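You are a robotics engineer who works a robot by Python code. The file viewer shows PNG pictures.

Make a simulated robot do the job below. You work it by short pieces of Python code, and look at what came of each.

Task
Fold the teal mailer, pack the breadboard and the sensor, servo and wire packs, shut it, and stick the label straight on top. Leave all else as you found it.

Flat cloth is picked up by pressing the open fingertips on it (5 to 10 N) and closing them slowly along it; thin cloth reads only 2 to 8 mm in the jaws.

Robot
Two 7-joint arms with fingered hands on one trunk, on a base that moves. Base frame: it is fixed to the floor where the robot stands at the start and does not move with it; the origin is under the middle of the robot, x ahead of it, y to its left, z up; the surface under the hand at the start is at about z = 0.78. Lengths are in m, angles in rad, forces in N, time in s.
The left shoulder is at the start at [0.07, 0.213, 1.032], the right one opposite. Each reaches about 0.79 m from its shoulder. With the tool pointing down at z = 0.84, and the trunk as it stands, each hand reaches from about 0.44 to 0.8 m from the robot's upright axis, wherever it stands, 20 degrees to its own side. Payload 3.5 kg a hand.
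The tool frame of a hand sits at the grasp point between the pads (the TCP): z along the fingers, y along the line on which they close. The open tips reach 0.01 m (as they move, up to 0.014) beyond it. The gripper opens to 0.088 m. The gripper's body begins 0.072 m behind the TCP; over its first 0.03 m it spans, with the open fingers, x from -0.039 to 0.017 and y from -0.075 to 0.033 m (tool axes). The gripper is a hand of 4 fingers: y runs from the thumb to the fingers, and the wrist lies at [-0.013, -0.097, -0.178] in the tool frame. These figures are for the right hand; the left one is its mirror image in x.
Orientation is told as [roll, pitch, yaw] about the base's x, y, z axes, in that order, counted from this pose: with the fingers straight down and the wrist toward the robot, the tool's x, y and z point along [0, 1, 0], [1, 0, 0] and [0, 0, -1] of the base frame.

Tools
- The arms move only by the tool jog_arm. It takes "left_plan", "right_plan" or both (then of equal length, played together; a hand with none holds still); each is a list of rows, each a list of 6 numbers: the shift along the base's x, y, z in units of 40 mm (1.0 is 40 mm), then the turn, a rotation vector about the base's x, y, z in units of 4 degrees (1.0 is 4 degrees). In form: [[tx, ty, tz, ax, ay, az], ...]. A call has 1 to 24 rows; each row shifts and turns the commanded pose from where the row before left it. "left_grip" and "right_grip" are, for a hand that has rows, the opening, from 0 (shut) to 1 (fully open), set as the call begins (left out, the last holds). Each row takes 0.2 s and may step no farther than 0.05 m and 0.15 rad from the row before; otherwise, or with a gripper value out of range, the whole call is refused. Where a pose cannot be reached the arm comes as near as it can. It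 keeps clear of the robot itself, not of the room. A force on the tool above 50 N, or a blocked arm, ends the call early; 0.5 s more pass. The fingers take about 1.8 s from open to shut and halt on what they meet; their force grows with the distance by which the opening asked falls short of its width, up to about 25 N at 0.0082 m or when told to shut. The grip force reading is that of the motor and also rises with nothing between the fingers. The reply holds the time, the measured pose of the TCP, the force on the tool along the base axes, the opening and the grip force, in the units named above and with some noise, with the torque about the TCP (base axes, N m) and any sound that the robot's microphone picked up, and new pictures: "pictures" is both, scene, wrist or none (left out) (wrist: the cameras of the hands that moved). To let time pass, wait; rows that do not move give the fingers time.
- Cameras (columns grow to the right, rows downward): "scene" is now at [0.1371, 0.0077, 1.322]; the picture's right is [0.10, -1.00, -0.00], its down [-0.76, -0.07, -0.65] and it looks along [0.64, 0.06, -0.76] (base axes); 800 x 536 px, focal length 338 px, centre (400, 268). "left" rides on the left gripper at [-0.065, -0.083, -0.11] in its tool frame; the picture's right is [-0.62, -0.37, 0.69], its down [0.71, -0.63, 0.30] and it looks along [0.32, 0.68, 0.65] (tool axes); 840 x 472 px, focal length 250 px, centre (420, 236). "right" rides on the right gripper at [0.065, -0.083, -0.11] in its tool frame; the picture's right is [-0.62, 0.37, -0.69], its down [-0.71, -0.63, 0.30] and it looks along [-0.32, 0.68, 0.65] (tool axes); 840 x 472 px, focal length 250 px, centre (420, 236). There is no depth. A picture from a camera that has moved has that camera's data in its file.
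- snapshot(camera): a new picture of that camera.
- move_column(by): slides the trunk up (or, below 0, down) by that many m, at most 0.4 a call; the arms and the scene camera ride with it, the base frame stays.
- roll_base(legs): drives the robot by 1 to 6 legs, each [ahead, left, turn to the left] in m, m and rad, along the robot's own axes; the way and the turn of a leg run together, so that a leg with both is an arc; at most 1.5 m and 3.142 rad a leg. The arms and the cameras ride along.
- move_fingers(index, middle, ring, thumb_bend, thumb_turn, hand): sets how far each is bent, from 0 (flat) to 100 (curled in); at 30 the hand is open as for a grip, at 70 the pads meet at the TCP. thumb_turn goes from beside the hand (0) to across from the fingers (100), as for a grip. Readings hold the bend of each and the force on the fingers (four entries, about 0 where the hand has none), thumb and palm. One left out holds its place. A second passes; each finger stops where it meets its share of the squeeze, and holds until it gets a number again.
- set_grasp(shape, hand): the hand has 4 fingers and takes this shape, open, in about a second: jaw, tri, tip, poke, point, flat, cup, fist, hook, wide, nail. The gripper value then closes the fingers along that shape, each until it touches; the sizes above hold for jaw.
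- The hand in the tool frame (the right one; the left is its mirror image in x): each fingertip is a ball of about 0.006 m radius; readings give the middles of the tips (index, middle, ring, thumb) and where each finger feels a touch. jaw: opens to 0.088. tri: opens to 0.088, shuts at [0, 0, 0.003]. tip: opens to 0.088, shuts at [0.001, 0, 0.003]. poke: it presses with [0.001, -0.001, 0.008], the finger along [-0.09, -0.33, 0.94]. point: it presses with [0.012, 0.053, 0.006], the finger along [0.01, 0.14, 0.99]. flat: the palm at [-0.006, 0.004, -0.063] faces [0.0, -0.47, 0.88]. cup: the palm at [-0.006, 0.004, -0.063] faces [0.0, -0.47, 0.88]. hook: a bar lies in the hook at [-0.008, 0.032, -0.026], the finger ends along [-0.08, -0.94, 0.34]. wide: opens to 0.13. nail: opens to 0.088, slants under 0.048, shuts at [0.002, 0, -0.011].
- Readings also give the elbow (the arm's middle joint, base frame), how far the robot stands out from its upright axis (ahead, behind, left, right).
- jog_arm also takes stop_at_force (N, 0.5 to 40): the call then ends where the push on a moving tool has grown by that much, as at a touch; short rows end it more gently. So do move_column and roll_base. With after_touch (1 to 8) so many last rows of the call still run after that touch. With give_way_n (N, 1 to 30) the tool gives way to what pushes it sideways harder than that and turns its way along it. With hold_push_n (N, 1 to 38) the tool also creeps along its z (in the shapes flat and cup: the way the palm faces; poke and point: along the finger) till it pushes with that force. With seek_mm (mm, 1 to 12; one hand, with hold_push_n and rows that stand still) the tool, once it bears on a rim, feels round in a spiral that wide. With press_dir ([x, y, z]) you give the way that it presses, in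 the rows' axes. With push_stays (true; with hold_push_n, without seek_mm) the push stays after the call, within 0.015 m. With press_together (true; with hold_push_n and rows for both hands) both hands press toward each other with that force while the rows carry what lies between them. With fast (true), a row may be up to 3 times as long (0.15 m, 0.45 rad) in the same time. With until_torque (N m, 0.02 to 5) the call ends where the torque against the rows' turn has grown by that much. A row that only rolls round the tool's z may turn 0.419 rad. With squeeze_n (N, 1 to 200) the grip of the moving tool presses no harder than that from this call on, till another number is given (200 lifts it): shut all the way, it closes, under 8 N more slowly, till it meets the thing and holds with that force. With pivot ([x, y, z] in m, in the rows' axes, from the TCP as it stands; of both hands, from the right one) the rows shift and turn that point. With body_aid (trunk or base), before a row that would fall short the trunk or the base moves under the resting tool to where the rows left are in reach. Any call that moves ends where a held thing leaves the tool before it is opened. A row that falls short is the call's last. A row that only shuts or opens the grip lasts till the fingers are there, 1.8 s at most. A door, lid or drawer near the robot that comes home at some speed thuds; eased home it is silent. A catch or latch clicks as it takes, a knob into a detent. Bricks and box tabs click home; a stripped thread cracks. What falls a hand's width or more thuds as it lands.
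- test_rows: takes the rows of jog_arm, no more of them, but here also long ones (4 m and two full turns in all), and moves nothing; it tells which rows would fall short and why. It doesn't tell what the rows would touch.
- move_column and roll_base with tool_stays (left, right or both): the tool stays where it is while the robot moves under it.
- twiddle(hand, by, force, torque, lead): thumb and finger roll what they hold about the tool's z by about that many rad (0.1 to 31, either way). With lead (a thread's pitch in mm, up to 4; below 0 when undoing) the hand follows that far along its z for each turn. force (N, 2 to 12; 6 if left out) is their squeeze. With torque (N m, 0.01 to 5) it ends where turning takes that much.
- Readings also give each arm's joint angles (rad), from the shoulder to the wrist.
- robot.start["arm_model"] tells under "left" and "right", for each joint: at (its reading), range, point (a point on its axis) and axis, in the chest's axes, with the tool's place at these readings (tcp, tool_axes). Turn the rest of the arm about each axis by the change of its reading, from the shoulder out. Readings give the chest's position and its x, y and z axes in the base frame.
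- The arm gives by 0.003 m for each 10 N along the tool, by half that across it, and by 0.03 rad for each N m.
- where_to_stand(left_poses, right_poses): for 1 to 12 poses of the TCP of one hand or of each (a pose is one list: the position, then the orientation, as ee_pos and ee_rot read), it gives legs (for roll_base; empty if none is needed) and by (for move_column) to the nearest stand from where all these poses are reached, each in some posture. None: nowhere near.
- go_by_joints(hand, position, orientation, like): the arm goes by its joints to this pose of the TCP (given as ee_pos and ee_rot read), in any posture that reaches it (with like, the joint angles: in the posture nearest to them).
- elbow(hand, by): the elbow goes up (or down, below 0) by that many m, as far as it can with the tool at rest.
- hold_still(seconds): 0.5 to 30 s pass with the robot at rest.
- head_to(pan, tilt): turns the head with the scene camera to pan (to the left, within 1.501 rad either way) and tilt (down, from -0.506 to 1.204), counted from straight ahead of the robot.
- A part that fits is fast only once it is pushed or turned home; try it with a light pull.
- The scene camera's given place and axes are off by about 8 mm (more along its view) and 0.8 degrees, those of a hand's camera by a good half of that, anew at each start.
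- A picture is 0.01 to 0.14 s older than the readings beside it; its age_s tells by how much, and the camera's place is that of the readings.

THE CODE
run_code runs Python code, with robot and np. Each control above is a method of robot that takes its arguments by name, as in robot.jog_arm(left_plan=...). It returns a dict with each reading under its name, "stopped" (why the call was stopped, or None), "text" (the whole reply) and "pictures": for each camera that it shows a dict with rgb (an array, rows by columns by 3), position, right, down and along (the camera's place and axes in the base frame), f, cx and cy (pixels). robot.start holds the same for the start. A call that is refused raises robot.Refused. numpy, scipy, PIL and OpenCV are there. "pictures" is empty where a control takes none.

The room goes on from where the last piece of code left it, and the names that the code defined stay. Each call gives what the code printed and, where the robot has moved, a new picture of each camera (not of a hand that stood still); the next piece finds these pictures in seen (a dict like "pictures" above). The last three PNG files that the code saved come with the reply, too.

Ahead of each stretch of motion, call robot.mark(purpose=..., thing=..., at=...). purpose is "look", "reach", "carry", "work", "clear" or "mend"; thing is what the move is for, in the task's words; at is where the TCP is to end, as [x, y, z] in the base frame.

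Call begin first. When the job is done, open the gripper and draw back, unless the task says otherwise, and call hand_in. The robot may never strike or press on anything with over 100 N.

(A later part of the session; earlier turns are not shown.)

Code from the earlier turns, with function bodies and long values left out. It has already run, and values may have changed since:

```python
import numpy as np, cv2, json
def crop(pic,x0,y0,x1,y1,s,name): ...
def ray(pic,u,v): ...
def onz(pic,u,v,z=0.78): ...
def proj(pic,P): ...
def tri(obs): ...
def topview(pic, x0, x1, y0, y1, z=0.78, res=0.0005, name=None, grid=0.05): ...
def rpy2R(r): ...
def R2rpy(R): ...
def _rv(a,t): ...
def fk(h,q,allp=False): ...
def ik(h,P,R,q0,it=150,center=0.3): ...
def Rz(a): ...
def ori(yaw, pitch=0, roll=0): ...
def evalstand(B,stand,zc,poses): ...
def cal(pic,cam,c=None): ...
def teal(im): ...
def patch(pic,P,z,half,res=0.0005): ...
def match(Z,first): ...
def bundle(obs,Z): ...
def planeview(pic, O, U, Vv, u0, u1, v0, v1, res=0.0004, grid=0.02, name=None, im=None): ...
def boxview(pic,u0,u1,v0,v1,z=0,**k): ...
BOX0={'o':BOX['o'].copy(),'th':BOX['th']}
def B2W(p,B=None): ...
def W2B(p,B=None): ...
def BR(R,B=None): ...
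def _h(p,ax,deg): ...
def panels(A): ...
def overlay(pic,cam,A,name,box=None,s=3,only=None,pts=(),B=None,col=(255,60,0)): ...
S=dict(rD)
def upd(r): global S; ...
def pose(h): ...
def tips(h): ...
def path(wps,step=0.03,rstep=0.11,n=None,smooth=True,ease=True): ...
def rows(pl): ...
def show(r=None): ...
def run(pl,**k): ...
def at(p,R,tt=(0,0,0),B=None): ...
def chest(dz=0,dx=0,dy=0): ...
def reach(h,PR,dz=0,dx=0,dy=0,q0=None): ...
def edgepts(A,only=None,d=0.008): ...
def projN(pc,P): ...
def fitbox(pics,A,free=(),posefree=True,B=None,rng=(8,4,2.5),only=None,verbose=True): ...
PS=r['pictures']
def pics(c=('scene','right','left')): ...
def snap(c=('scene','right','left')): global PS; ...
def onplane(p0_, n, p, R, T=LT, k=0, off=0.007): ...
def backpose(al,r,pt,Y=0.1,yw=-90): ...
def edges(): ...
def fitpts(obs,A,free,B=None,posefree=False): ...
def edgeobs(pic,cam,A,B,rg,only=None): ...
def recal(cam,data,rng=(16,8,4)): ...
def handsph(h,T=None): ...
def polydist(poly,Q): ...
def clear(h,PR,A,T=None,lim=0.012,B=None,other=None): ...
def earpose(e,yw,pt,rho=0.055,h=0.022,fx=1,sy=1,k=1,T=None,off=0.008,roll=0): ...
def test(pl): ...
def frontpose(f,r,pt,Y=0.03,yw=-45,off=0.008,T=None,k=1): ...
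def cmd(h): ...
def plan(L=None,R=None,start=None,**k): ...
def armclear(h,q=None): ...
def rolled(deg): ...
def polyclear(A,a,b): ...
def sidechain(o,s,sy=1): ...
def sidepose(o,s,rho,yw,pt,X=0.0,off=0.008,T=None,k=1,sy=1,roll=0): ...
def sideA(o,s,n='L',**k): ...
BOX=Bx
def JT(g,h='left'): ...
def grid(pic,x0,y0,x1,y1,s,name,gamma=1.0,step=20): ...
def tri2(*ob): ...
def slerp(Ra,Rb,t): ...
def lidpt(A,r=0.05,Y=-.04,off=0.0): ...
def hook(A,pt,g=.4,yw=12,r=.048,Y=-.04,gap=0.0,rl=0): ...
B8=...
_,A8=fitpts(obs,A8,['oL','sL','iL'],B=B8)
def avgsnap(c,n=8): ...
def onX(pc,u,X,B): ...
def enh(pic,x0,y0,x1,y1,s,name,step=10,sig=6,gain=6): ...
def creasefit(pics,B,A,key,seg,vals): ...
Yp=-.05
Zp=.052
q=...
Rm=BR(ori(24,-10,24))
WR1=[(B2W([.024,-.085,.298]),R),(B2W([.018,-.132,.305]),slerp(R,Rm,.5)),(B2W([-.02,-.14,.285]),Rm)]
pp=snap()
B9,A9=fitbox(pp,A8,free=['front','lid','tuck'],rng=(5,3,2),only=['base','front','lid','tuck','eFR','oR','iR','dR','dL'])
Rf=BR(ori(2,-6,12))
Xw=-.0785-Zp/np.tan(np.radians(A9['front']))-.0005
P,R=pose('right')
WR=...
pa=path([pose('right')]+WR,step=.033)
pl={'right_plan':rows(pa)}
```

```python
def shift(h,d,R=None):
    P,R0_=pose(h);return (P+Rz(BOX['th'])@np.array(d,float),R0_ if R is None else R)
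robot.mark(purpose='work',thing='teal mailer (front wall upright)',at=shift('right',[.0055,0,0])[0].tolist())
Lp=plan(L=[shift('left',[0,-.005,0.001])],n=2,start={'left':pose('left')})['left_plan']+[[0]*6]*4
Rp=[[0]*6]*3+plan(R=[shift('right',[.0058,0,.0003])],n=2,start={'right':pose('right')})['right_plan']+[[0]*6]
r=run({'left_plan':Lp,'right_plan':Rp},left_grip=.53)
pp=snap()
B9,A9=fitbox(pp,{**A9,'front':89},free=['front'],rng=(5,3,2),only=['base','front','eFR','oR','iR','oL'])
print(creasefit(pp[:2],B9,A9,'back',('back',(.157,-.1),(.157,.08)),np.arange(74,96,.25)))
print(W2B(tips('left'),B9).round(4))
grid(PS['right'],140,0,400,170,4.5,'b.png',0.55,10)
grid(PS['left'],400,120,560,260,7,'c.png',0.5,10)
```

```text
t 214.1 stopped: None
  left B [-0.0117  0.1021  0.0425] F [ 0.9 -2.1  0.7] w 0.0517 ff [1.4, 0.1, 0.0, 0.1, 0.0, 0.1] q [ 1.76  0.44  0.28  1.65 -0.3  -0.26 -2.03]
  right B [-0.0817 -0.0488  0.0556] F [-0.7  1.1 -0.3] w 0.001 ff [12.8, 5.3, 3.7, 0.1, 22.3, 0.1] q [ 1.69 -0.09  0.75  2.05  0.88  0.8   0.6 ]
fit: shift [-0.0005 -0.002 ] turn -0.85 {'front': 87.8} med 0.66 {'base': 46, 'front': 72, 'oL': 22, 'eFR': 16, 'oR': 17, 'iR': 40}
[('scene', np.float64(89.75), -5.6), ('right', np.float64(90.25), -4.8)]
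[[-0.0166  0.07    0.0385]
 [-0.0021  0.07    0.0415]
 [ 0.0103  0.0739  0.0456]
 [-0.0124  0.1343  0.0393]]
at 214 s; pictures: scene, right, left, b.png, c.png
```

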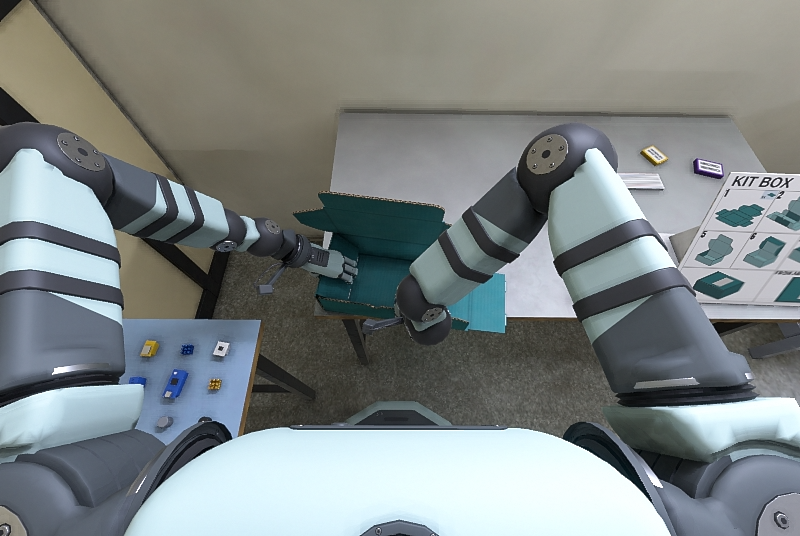

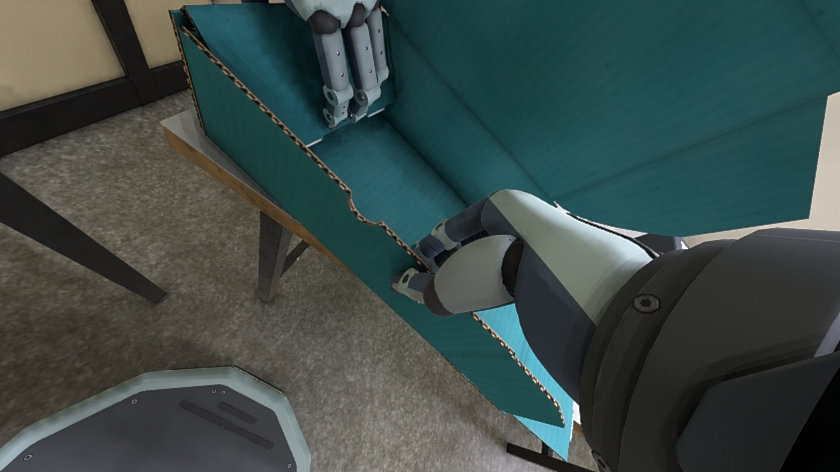

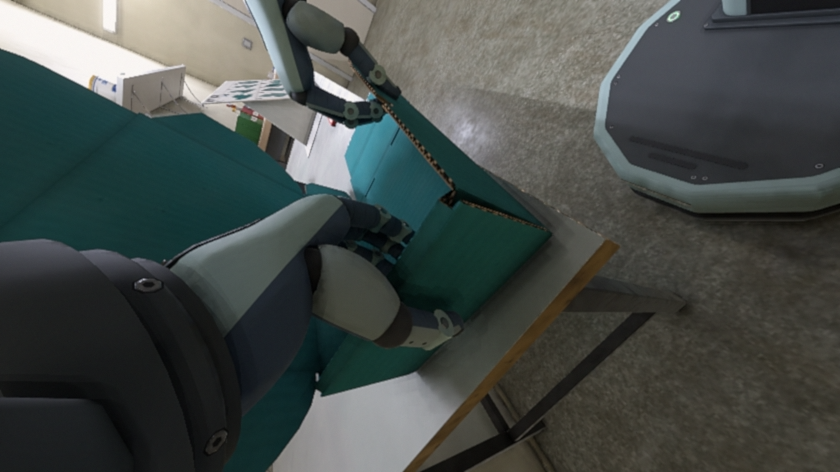

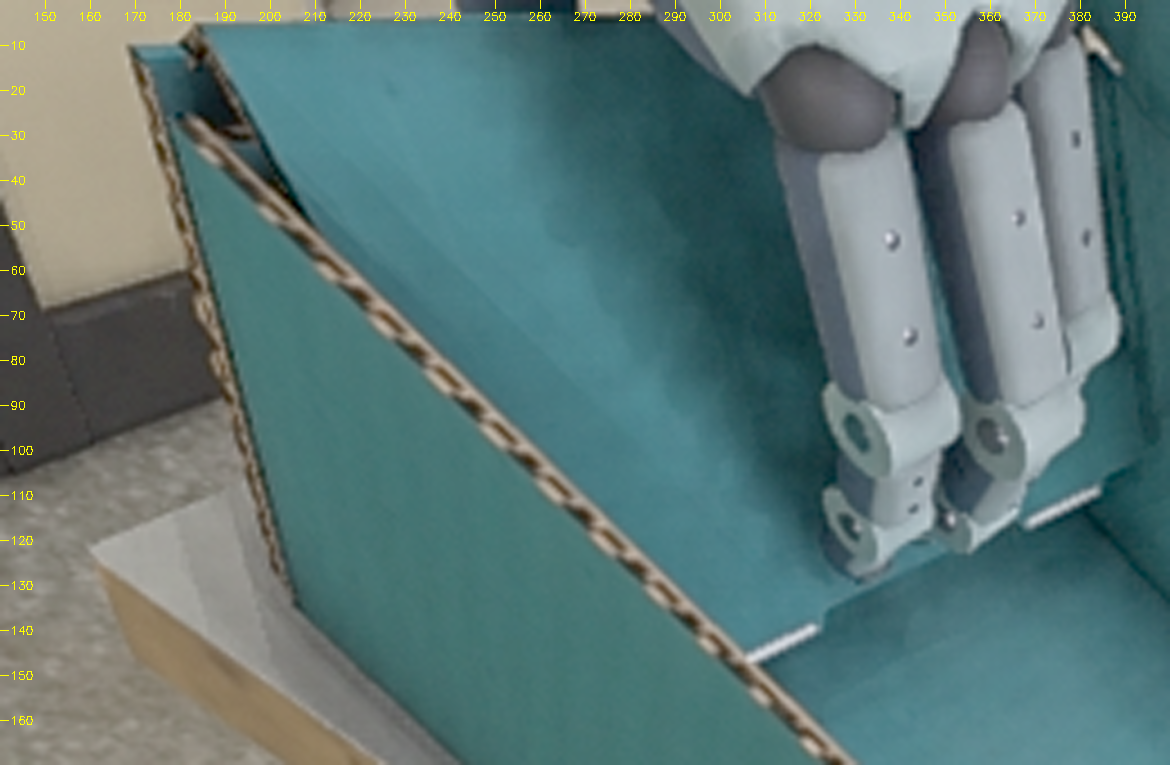

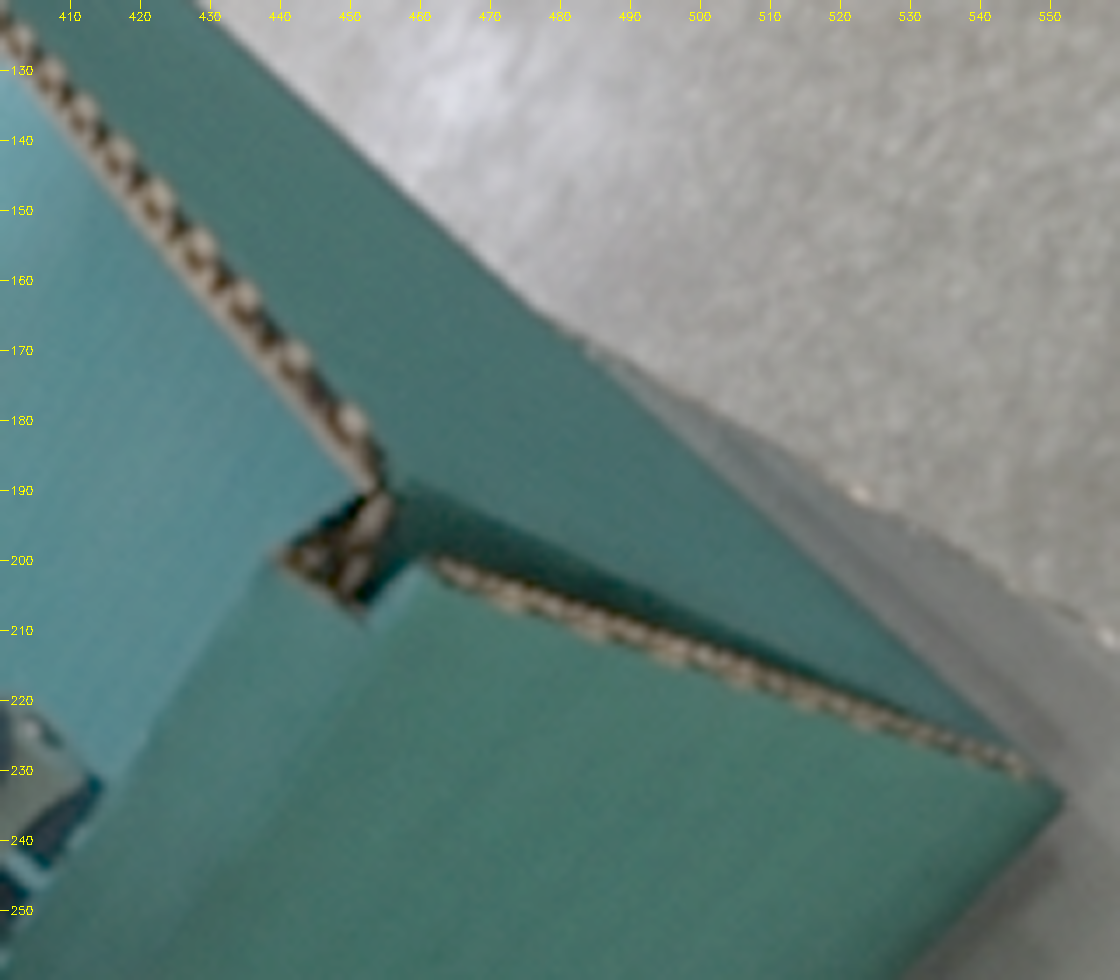

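```python
BOX.update(B9)
robot.mark(purpose='work',thing='teal mailer (left inner wall, tabs into the slots)',at=B2W([-.012,.1185,.042]).tolist())
def snd(r): return [l for l in r['text'].split('\n') if 'sound' in l or 'click' in l]
def sq(h): print('w',S[h+'_width'],'gf',S[h+'_finger_force'],'thumb',W2B(tips(h))[3].round(4),'idx',W2B(tips(h))[0].round(4),snd(S))
Lp=[[0]*6]*3+plan(L=[shift('left',[0,.006,0])],n=5,ease=False,start={'left':pose('left')})['left_plan']
r=run({'left_plan':Lp},left_grip=0);sq('left')
pp=snap()
grid(PS['right'],140,0,400,170,4.5,'b.png',0.55,10)
grid(PS['left'],400,120,560,260,7,'c.png',0.5,10)
```

```text
t 216.8 stopped: None
  left B [-0.0127  0.1133  0.0416] F [ 1.8  4.9 -0.5] w 0.018 ff [4.5, 1.8, 0.4, 0.0, 11.5, 0.1] q [ 1.76  0.45  0.27  1.64 -0.3  -0.27 -2.04]
  right B [-0.0809 -0.0495  0.0559] F [-1.9 -5.   0.4] w 0.0006 ff [13.8, 4.7, 2.6, 0.1, 23.0, 0.0] q [ 1.69 -0.08  0.75  2.05  0.88  0.8   0.6 ]
w 0.018 gf 19.6 thumb [-0.0106  0.1199  0.0399] idx [-0.0169  0.0995  0.0386] []
at 217 s; pictures: scene, left, b.png, c.png
```

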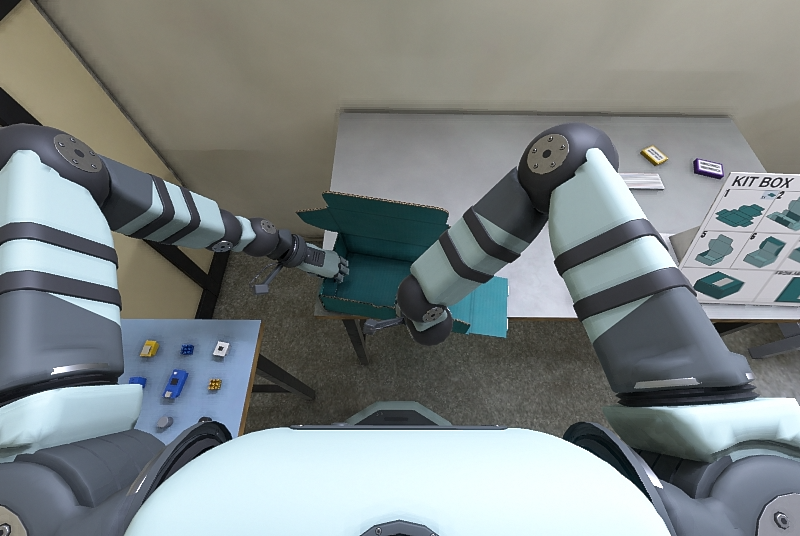

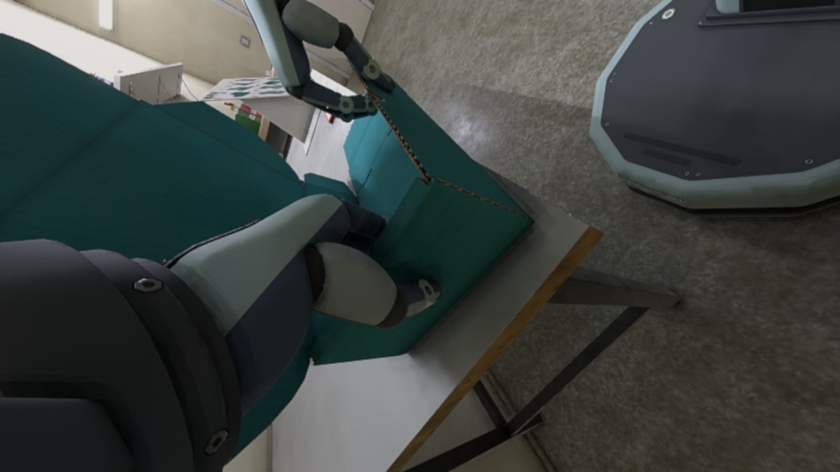

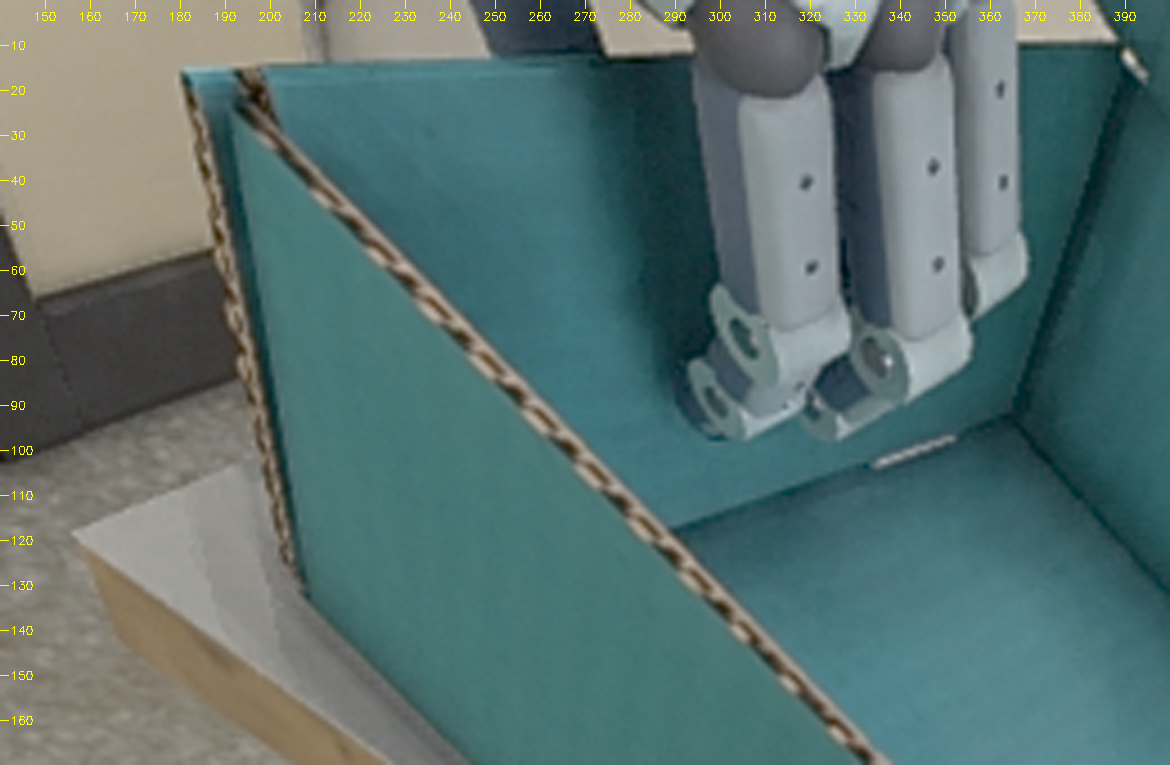

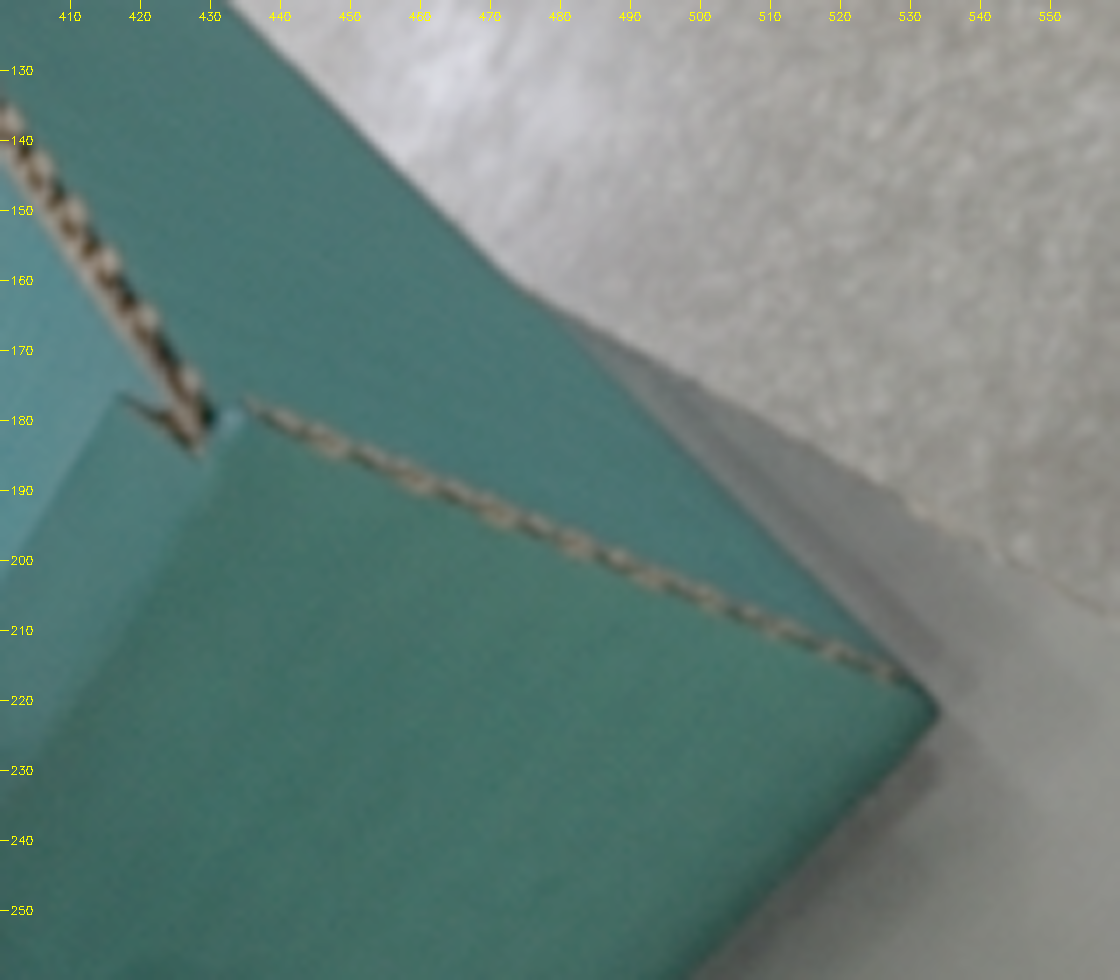

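```python
Lp=plan(L=[shift('left',[-.001,.006,-.001])],n=3,ease=False,start={'left':pose('left')})['left_plan']+[[0]*6]*4
r=run({'left_plan':Lp});sq('left');print(r['text'][:200]);print([k for k in r])
pp=snap()
grid(PS['right'],140,0,420,170,4.2,'b.png',0.55,10)
grid(PS['left'],400,120,560,260,7,'c.png',0.5,10)
grid(PS['scene'],300,225,380,320,10,'a.png',0.55,10)
```

```text
t 219.0 stopped: None left_mean force: [1.38, 1.9, 0.22] right_mean force: [-1.19, -2.19, 0.76]
  left B [-0.0138  0.1188  0.0395] F [ 0.   2.6 -0.1] w 0.0124 ff [9.4, 5.0, 3.4, 0.0, 20.5, 0.1] q [ 1.76  0.45  0.26  1.63 -0.31 -0.28 -2.05]
  right B [-0.0804 -0.0484  0.0553] F [-1.4 -2.2  0.8] w 0.0006 ff [13.8, 4.8, 3.2, 0.1, 22.6, 0.1] q [ 1.69 -0.09  0.75  2.05  0.88  0.8   0.6 ]
w 0.0124 gf 25.5 thumb [-0.0129  0.1238  0.0382] idx [-0.0191  0.1068  0.0366] []
time_s: 219.0
left_ee_pos: [0.5306, 0.5074, 0.8223]
left_ee_rot: [0.173, 0.0, -1.738]
left_contact_force: [0.5, 2.6, -0.1]
left_mean force: [1.38, 1.9, 0.22]
left_moment: [0.05, -0.02, -0.11]
left_wid
['stopped', 'text', 'time_s', 'left_ee_pos', 'left_ee_rot', 'left_contact_force', 'left_mean force', 'left_moment', 'left_width', 'left_finger_force', 'left_shape', 'left_bend', 'left_finger forces', 'left_fingertips', 'left_touch', 'left_joint angles', 'left_elbow', 'right_ee_pos', 'right_ee_rot', 'right_contact_force', 'right_mean force', 'right_moment', 'right_width', 'right_finger_force', 'right_shape', 'right_bend', 'right_finger forces', 'right_fingertips', 'right_touch', 'right_joint angles', 'right_elbow', "left joints allow a turn about the tool's z of", 'trunk travel left (down, up)', 'robot x, y, heading', 'stands out', 'chest position', 'chest axes', 'head pan, tilt', 'stops so far', 'pictures']
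at 219 s; pictures: scene, left, b.png, c.png, a.png
```

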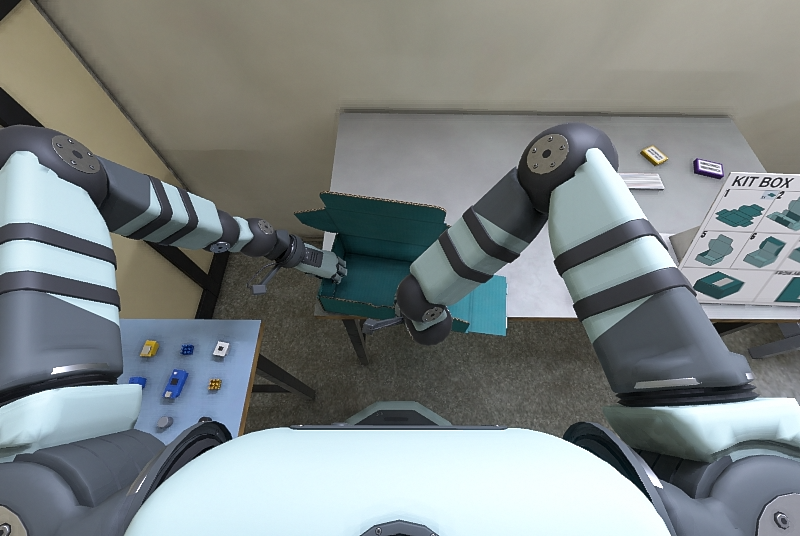

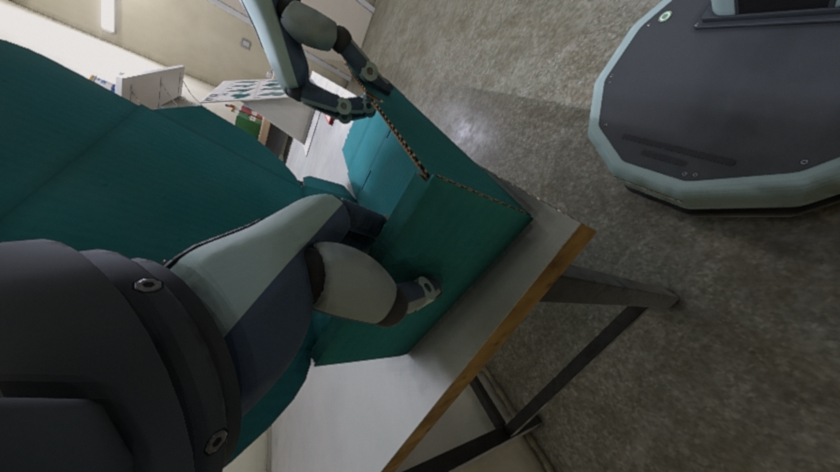

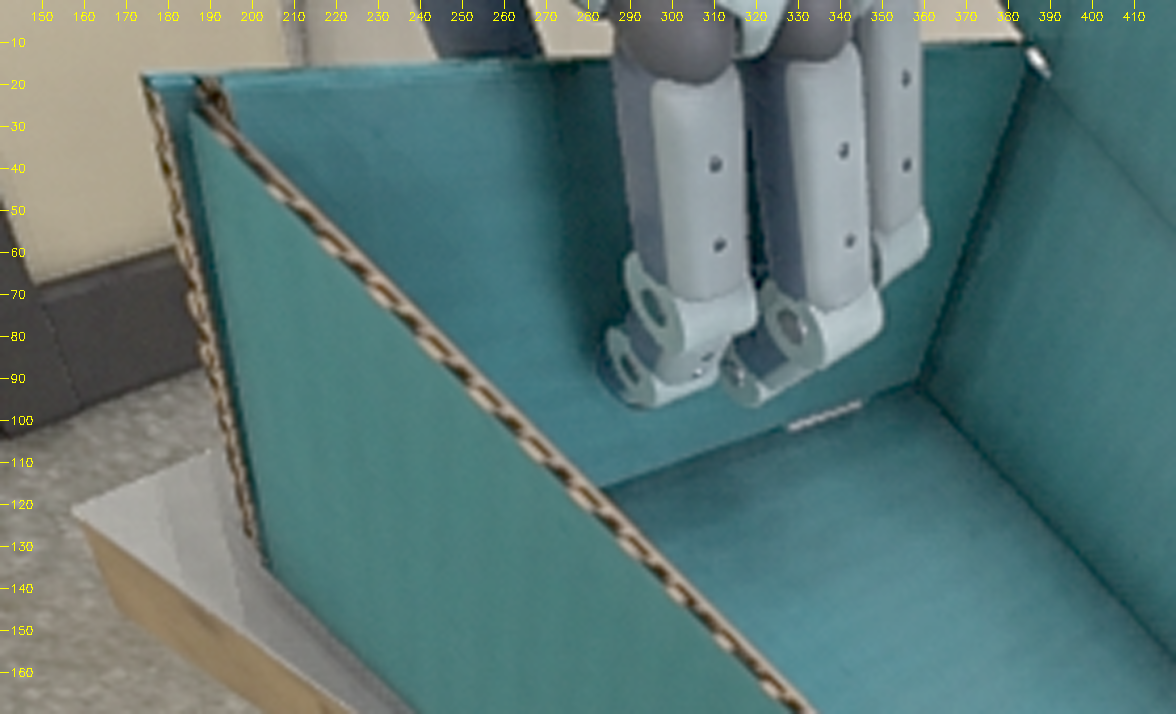

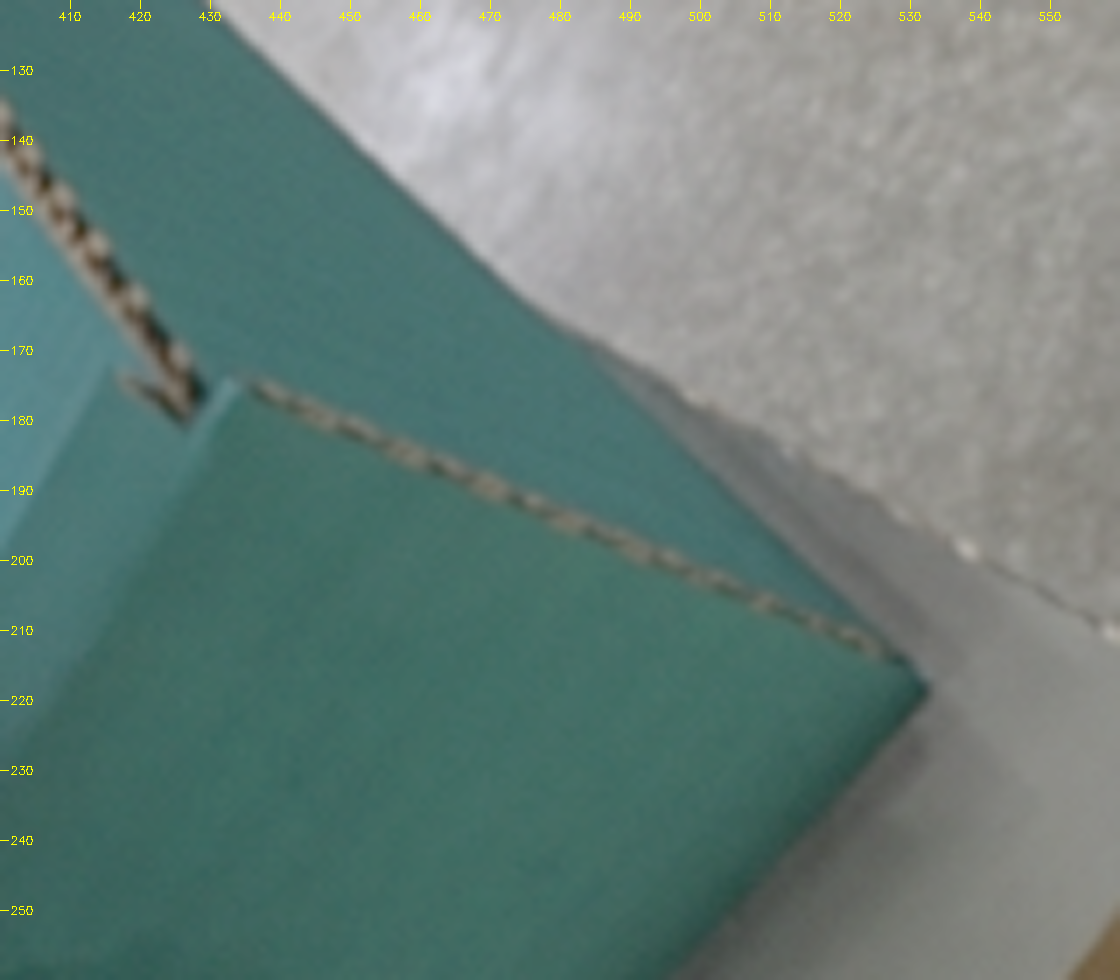

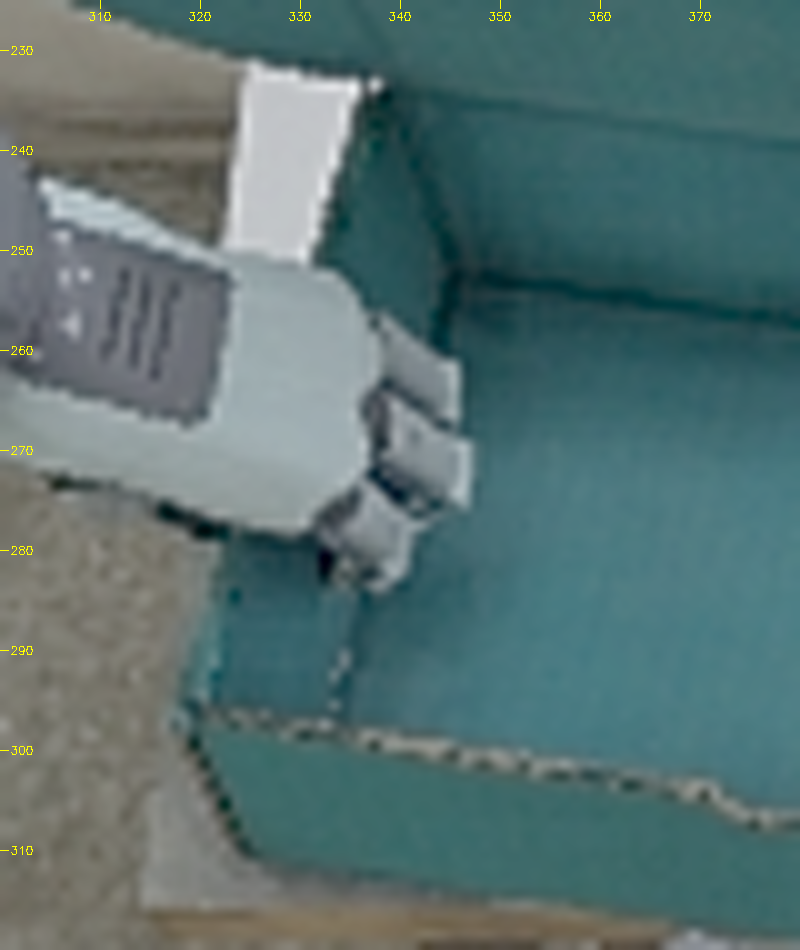

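```python
pS,pR,pL=avgsnap('scene',3),avgsnap('right',3),avgsnap('left',3);pp=[('scene',pS),('right',pR),('left',pL)]
B9,A9=fitbox(pp,{**A9,'front':90,'oL':92,'sL':80,'iL':92},free=['front','oL'],rng=(5,3,2),only=['base','front','eFR','oR','iR','oL'])
pr,pl_,ps=cal(pR,'right'),cal(pL,'left'),cal(pS,'scene')
def onZ(pc,u,Z,B):
    d=pc['along']+pc['right']*(u[0]-pc['cx'])/pc['f']+pc['down']*(u[1]-pc['cy'])/pc['f'];o=W2B(pc['position'],B);d=d@Rz(B['th'])
    return o+d*(Z-o[2])/d[2]
for n,ob in [('H2 front',[(pr,(193,19)),(pl_,(415.5,172.5))]),('outer top front',[(pr,(174,18)),(pl_,(434,174.5))]),('outer base front',[(pr,(202,134)),(pl_,(533,218.5))])]:
    P,e=tri2(*ob);print(n,W2B(P,B9).round(4),round(e,4))
for u in [(328,102),(345,96.5),(358,91.5),(287,116)]: print('right',u,onZ(pr,u,0,B9).round(4),onZ(pr,u,0.002,B9).round(4))
for u in [(334.2,291),(333.3,296),(345,252.7)]: print('scene',u,onZ(ps,u,0,B9).round(4))
print(W2B(tips('left'),B9).round(4))
grid(pR,280,75,380,135,11,'b.png',0.55,10)
grid(pS,415,255,520,340,10,'a.png',0.7,10)
overlay(pR,'right',A9,'c.png',box=(140,0,420,170),s=4.2,B=B9,only=['base','front','oL','back'])
```

```text
fit: shift [-0.0011 -0.0022] turn -1.3 {'front': 91.1, 'oL': 90.4} med 0.47 {'base': 55, 'front': 73, 'oL': 54, 'eFR': 11, 'oR': 19, 'iR': 45}
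H2 front [-0.076   0.1175  0.0832] 0.001
outer top front [-0.0803  0.1237  0.079 ] 0.001
outer base front [-0.0797  0.1234 -0.0001] 0.0012
right (328, 102) [0.0323 0.1136 0.    ] [0.0303 0.1122 0.002 ]
right (345, 96.5) [0.0562 0.1128 0.    ] [0.054  0.1115 0.002 ]
right (358, 91.5) [0.0775 0.113  0.    ] [0.0751 0.1117 0.002 ]
right (287, 116) [-0.0162  0.1145  0.    ] [-0.0177  0.1131  0.002 ]
scene (334.2, 291) [-0.0292  0.1111  0.    ]
scene (333.3, 296) [-0.0418  0.1102  0.    ]
scene (345, 252.7) [0.0756 0.1094 0.    ]
[[-0.0204  0.1085  0.0366]
 [-0.0064  0.1079  0.0394]
 [ 0.0076  0.1066  0.0427]
 [-0.0146  0.1257  0.0382]]
at 219 s; pictures: b.png, a.png, c.png
```

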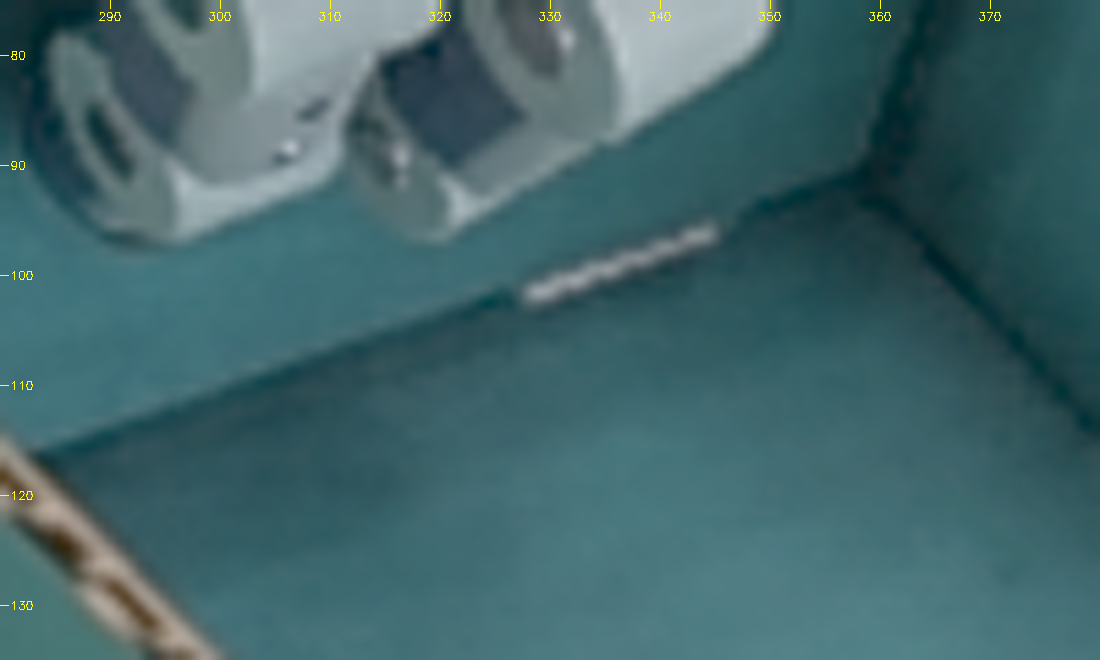

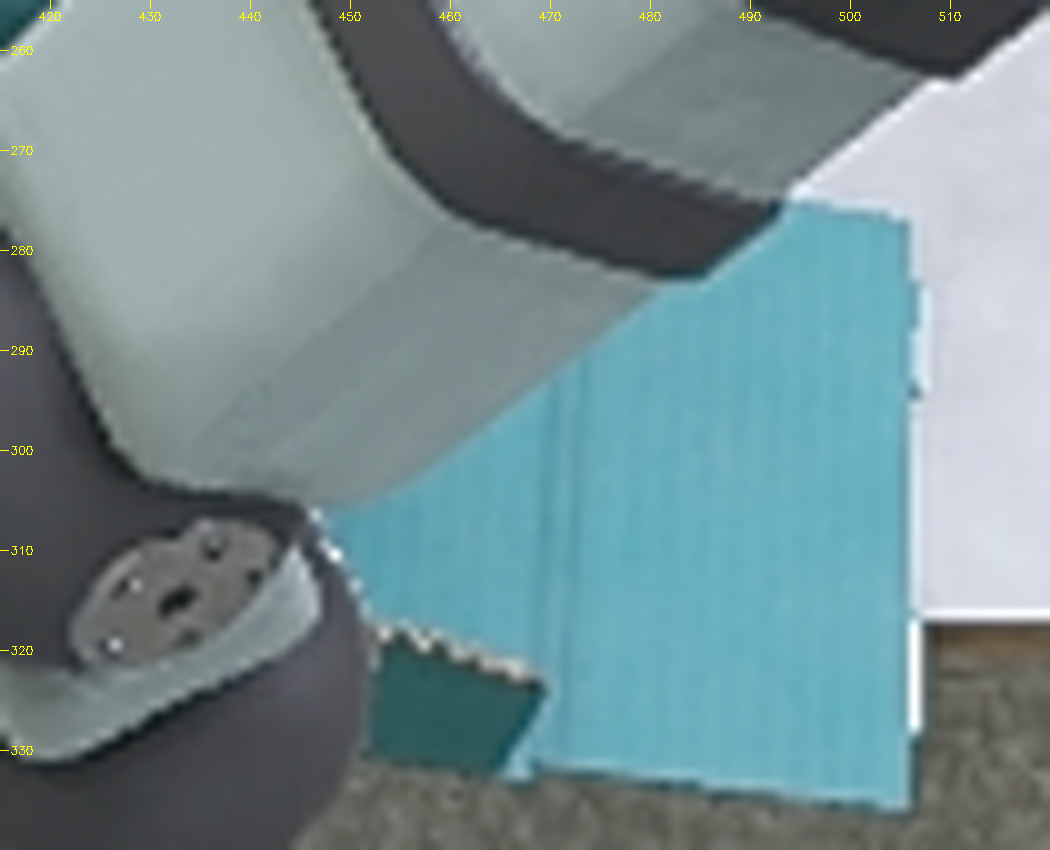

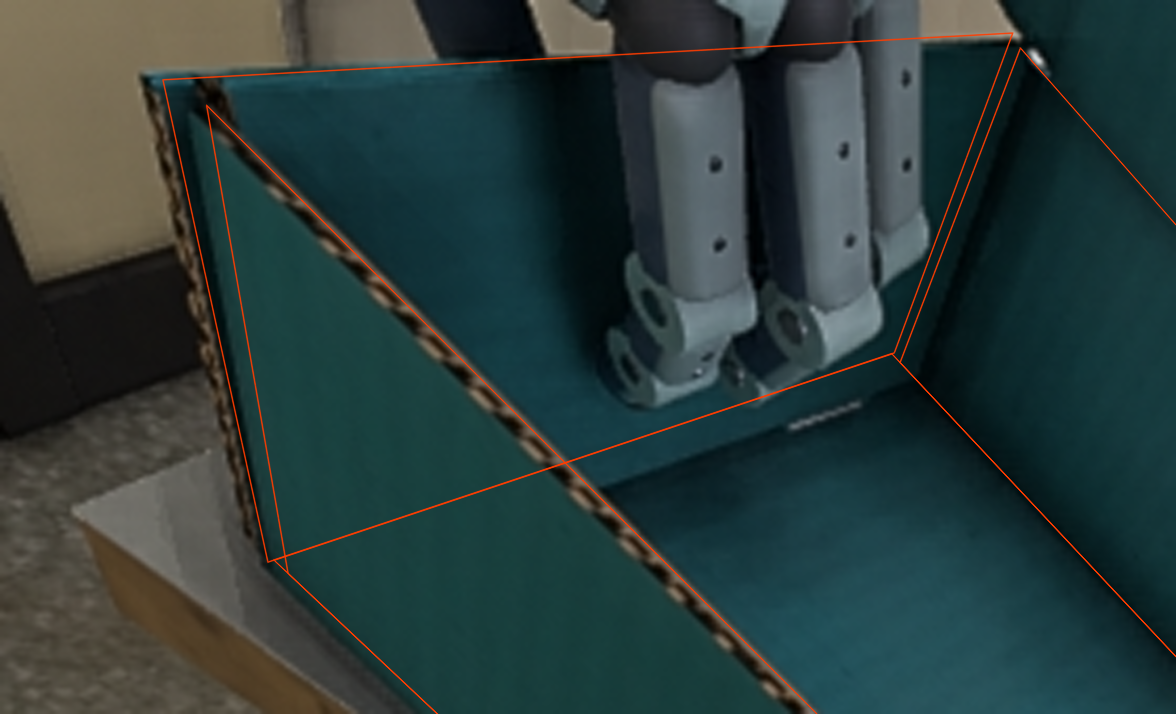

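```python
BOX.update(B9)
robot.mark(purpose='work',thing='teal mailer (left wall, press its top down)',at=shift('left',[0,0,-.01])[0].tolist())
r=run({'left_plan':[[0]*6]*10},hold_push_n=24,press_dir=[0,0,-1]);sq('left');print(S['left_touch'],r['text'][:200])
pp=snap()
grid(PS['right'],140,0,420,170,4.2,'b.png',0.55,10)
grid(PS['left'],380,100,560,260,6,'c.png',0.5,10)
```

```text
t 221.4 stopped: None left_mean force: [-0.93, 6.62, 18.32] right_mean force: [0.19, -2.76, 0.0]
  left B [-0.0144  0.1178  0.031 ] F [-2.4  6.9 20.8] w 0.0135 ff [11.8, 4.2, 3.2, 0.1, 26.2, 0.0] q [ 1.72  0.45  0.27  1.6  -0.33 -0.29 -2.05]
  right B [-0.0787 -0.0497  0.0546] F [ 0.6 -2.5 -0.3] w 0.0005 ff [14.0, 5.0, 2.4, 0.0, 21.0, 0.0] q [ 1.69 -0.08  0.75  2.04  0.87  0.8   0.59]
w 0.0135 gf 25.0 thumb [-0.0151  0.1223  0.0304] idx [-0.02    0.1076  0.0287] []
[[-0.0062, 0.0063, 0.0008], [0.0088, 0.0077, 0.0019], [0.0229, 0.0074, -0.001], [0.0, -0.0016, -0.0004]] time_s: 221.4
left_ee_pos: [0.531, 0.5044, 0.8138]
left_ee_rot: [0.186, -0.008, -1.736]
left_contact_force: [-1.0, 7.3, 20.8]
left_mean force: [-0.93, 6.62, 18.32]
left_moment: [-0.04, -0.05, -0.01]
l
at 221 s; pictures: scene, left, b.png, c.png
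```

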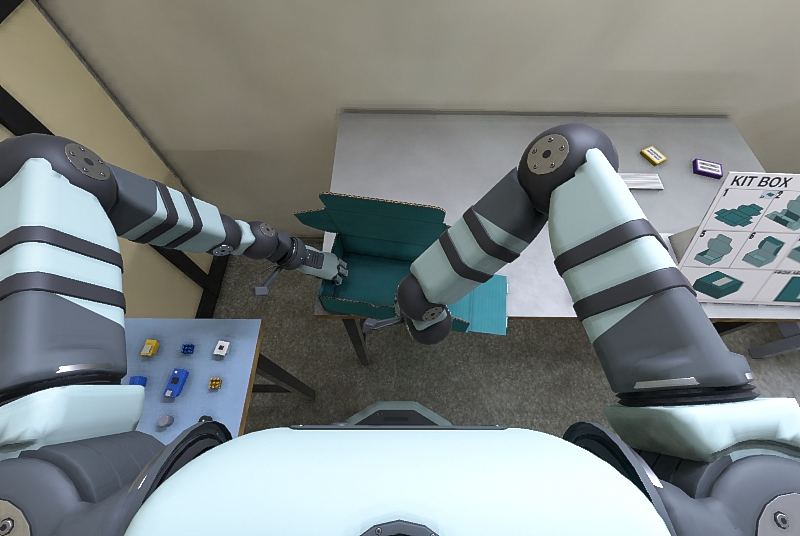

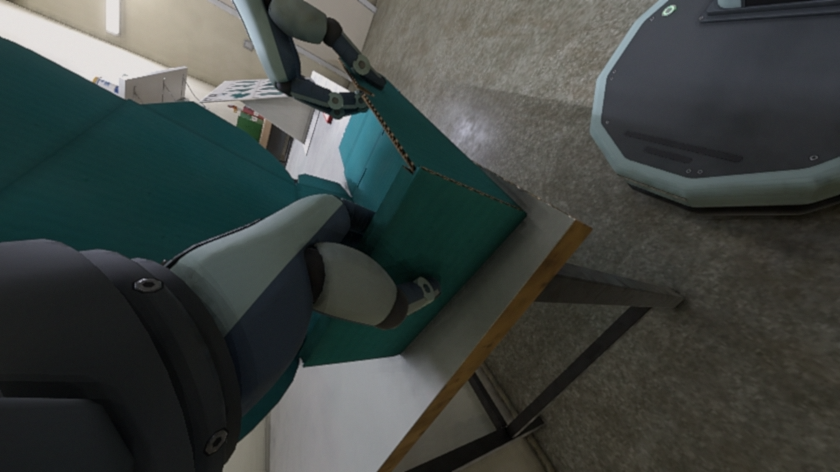

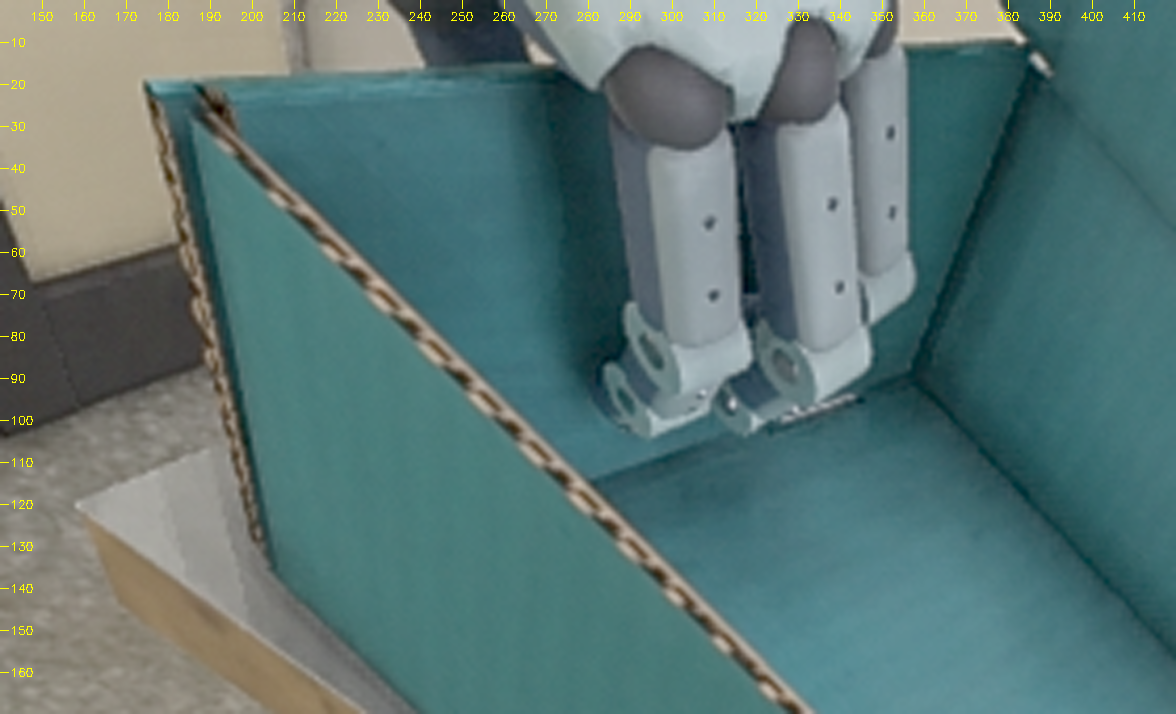

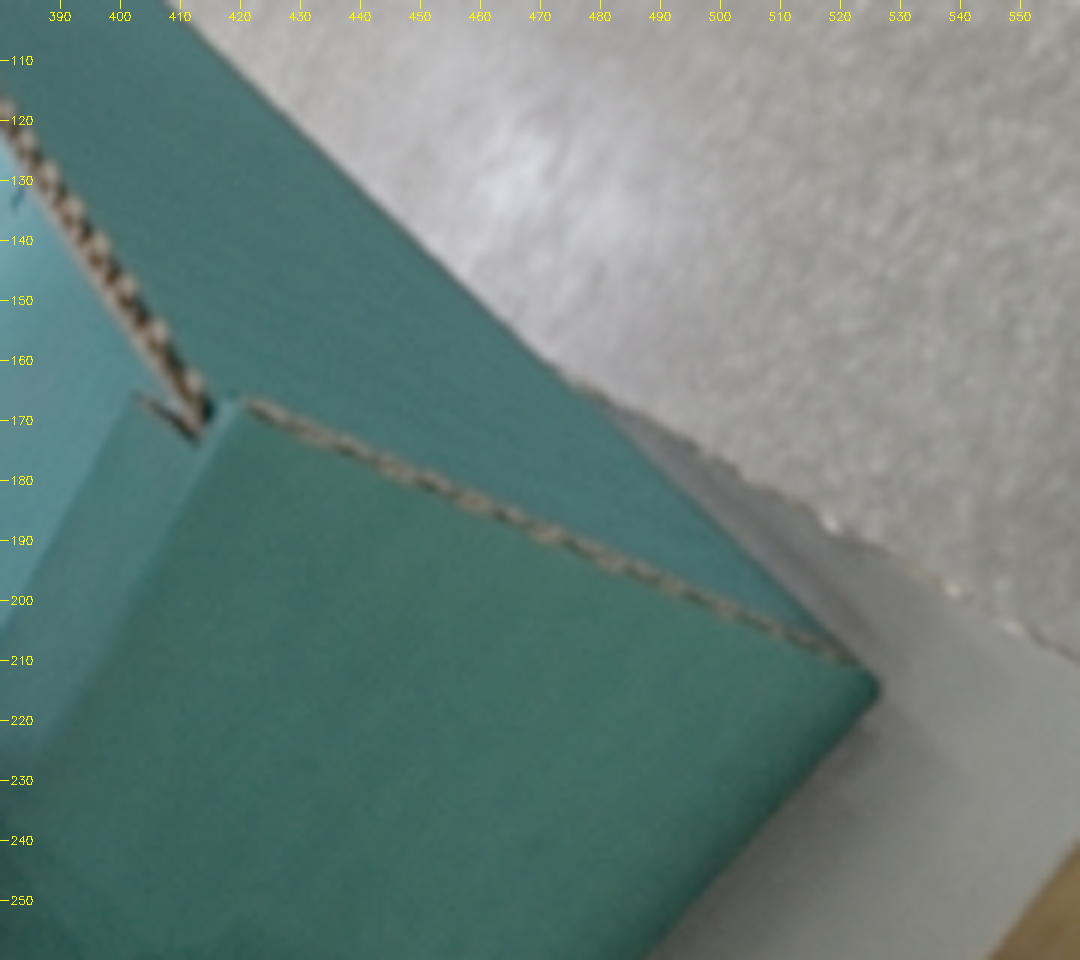

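```python
print(r['text'])
pS,pR,pL=avgsnap('scene',3),avgsnap('right',4),avgsnap('left',3);pp=[('scene',pS),('right',pR),('left',pL)]
pr,pl_,ps=cal(pR,'right'),cal(pL,'left'),cal(pS,'scene')
for n,ob in [('H2 front',[(pr,(193,21.5)),(pl_,(402.5,166))]),('outer top front',[(pr,(174.5,19.5)),(pl_,(419.5,167))]),('outer base front',[(pr,(203,134.5)),(pl_,(527,215.5))])]:
    P,e=tri2(*ob);print(n,W2B(P).round(4),round(e,4))
grid(pR,300,80,370,120,16,'b.png',0.55,10)
grid(pR,165,5,215,50,20,'c.png',0.55,5)
grid(pS,315,270,355,315,20,'a.png',0.55,5)
```

```text
time_s: 221.4
left_ee_pos: [0.531, 0.5044, 0.8138]
left_ee_rot: [0.186, -0.008, -1.736]
left_contact_force: [-1.0, 7.3, 20.8]
left_mean force: [-0.93, 6.62, 18.32]
left_moment: [-0.04, -0.05, -0.01]
left_width: 0.0135
left_finger_force: 25.0
left_shape: jaw
left_bend: [70.0, 67.0, 66.0, 67.0, 100.0]
left_finger forces: [11.8, 4.2, 3.2, 0.1, 26.2, 0.0]
left_fingertips: [[-0.0063, 0.0099, 0.0012], [0.0092, 0.011, 0.0008], [0.0228, 0.012, -0.0005], [-0.0007, -0.0046, 0.0005]]
left_touch: [[-0.0062, 0.0063, 0.0008], [0.0088, 0.0077, 0.0019], [0.0229, 0.0074, -0.001], [0.0, -0.0016, -0.0004]]
left_joint angles: [1.721, 0.45, 0.269, 1.597, -0.332, -0.286, -2.053]
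left_elbow: [0.4289, 0.6906, 1.2549]
right_ee_pos: [0.4343, 0.3533, 0.8374]
right_ee_rot: [0.206, 0.103, -0.104]
right_contact_force: [0.1, -2.6, -0.3]
right_mean force: [0.19, -2.76, 0.0]
right_moment: [-0.02, -0.03, 0.0]
right_width: 0.0005
right_finger_force: 24.7
right_shape: jaw
right_bend: [70.0, 71.0, 71.0, 70.0, 100.0]
right_finger forces: [14.0, 5.0, 2.4, 0.0, 21.0, 0.0]
right_fingertips: [[0.0051, 0.0056, 0.0028], [-0.0087, 0.0054, 0.0024], [-0.0236, 0.0043, -0.0004], [0.0, -0.0052, 0.0021]]
right_touch: [[0.0048, 0.0013, 0.0026], [-0.009, 0.0011, 0.0019], [-0.0228, 0.0006, 0.0007], [-0.0003, -0.0008, 0.0006]]
right_joint angles: [1.686, -0.084, 0.747, 2.042, 0.874, 0.801, 0.59]
right_elbow: [0.4214, 0.189, 1.2523]
left joints allow a turn about the tool's z of: [1.745, -3.142]
trunk travel left (down, up): [-0.803, 0.037]
robot x, y, heading: [0.0682, 0.3802, -0.052]
stands out: [0.493, 0.265, 0.405, 0.272]
chest position: [0.0714, 0.377, 1.2395]
chest axes: [[0.9985, -0.0544, -0.0009], [0.0543, 0.9985, -0.001], [0.001, 0.001, 1.0]]
head pan, tilt: [0.002, 1.079]
stops so far: 1, the hardest at 52 N
H2 front [-0.0764  0.1175  0.0818] 0.0007
outer top front [-0.0806  0.1234  0.0783] 0.0008
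outer base front [-0.0793  0.1229 -0.0005] 0.001
at 221 s; pictures: b.png, c.png, a.png
```

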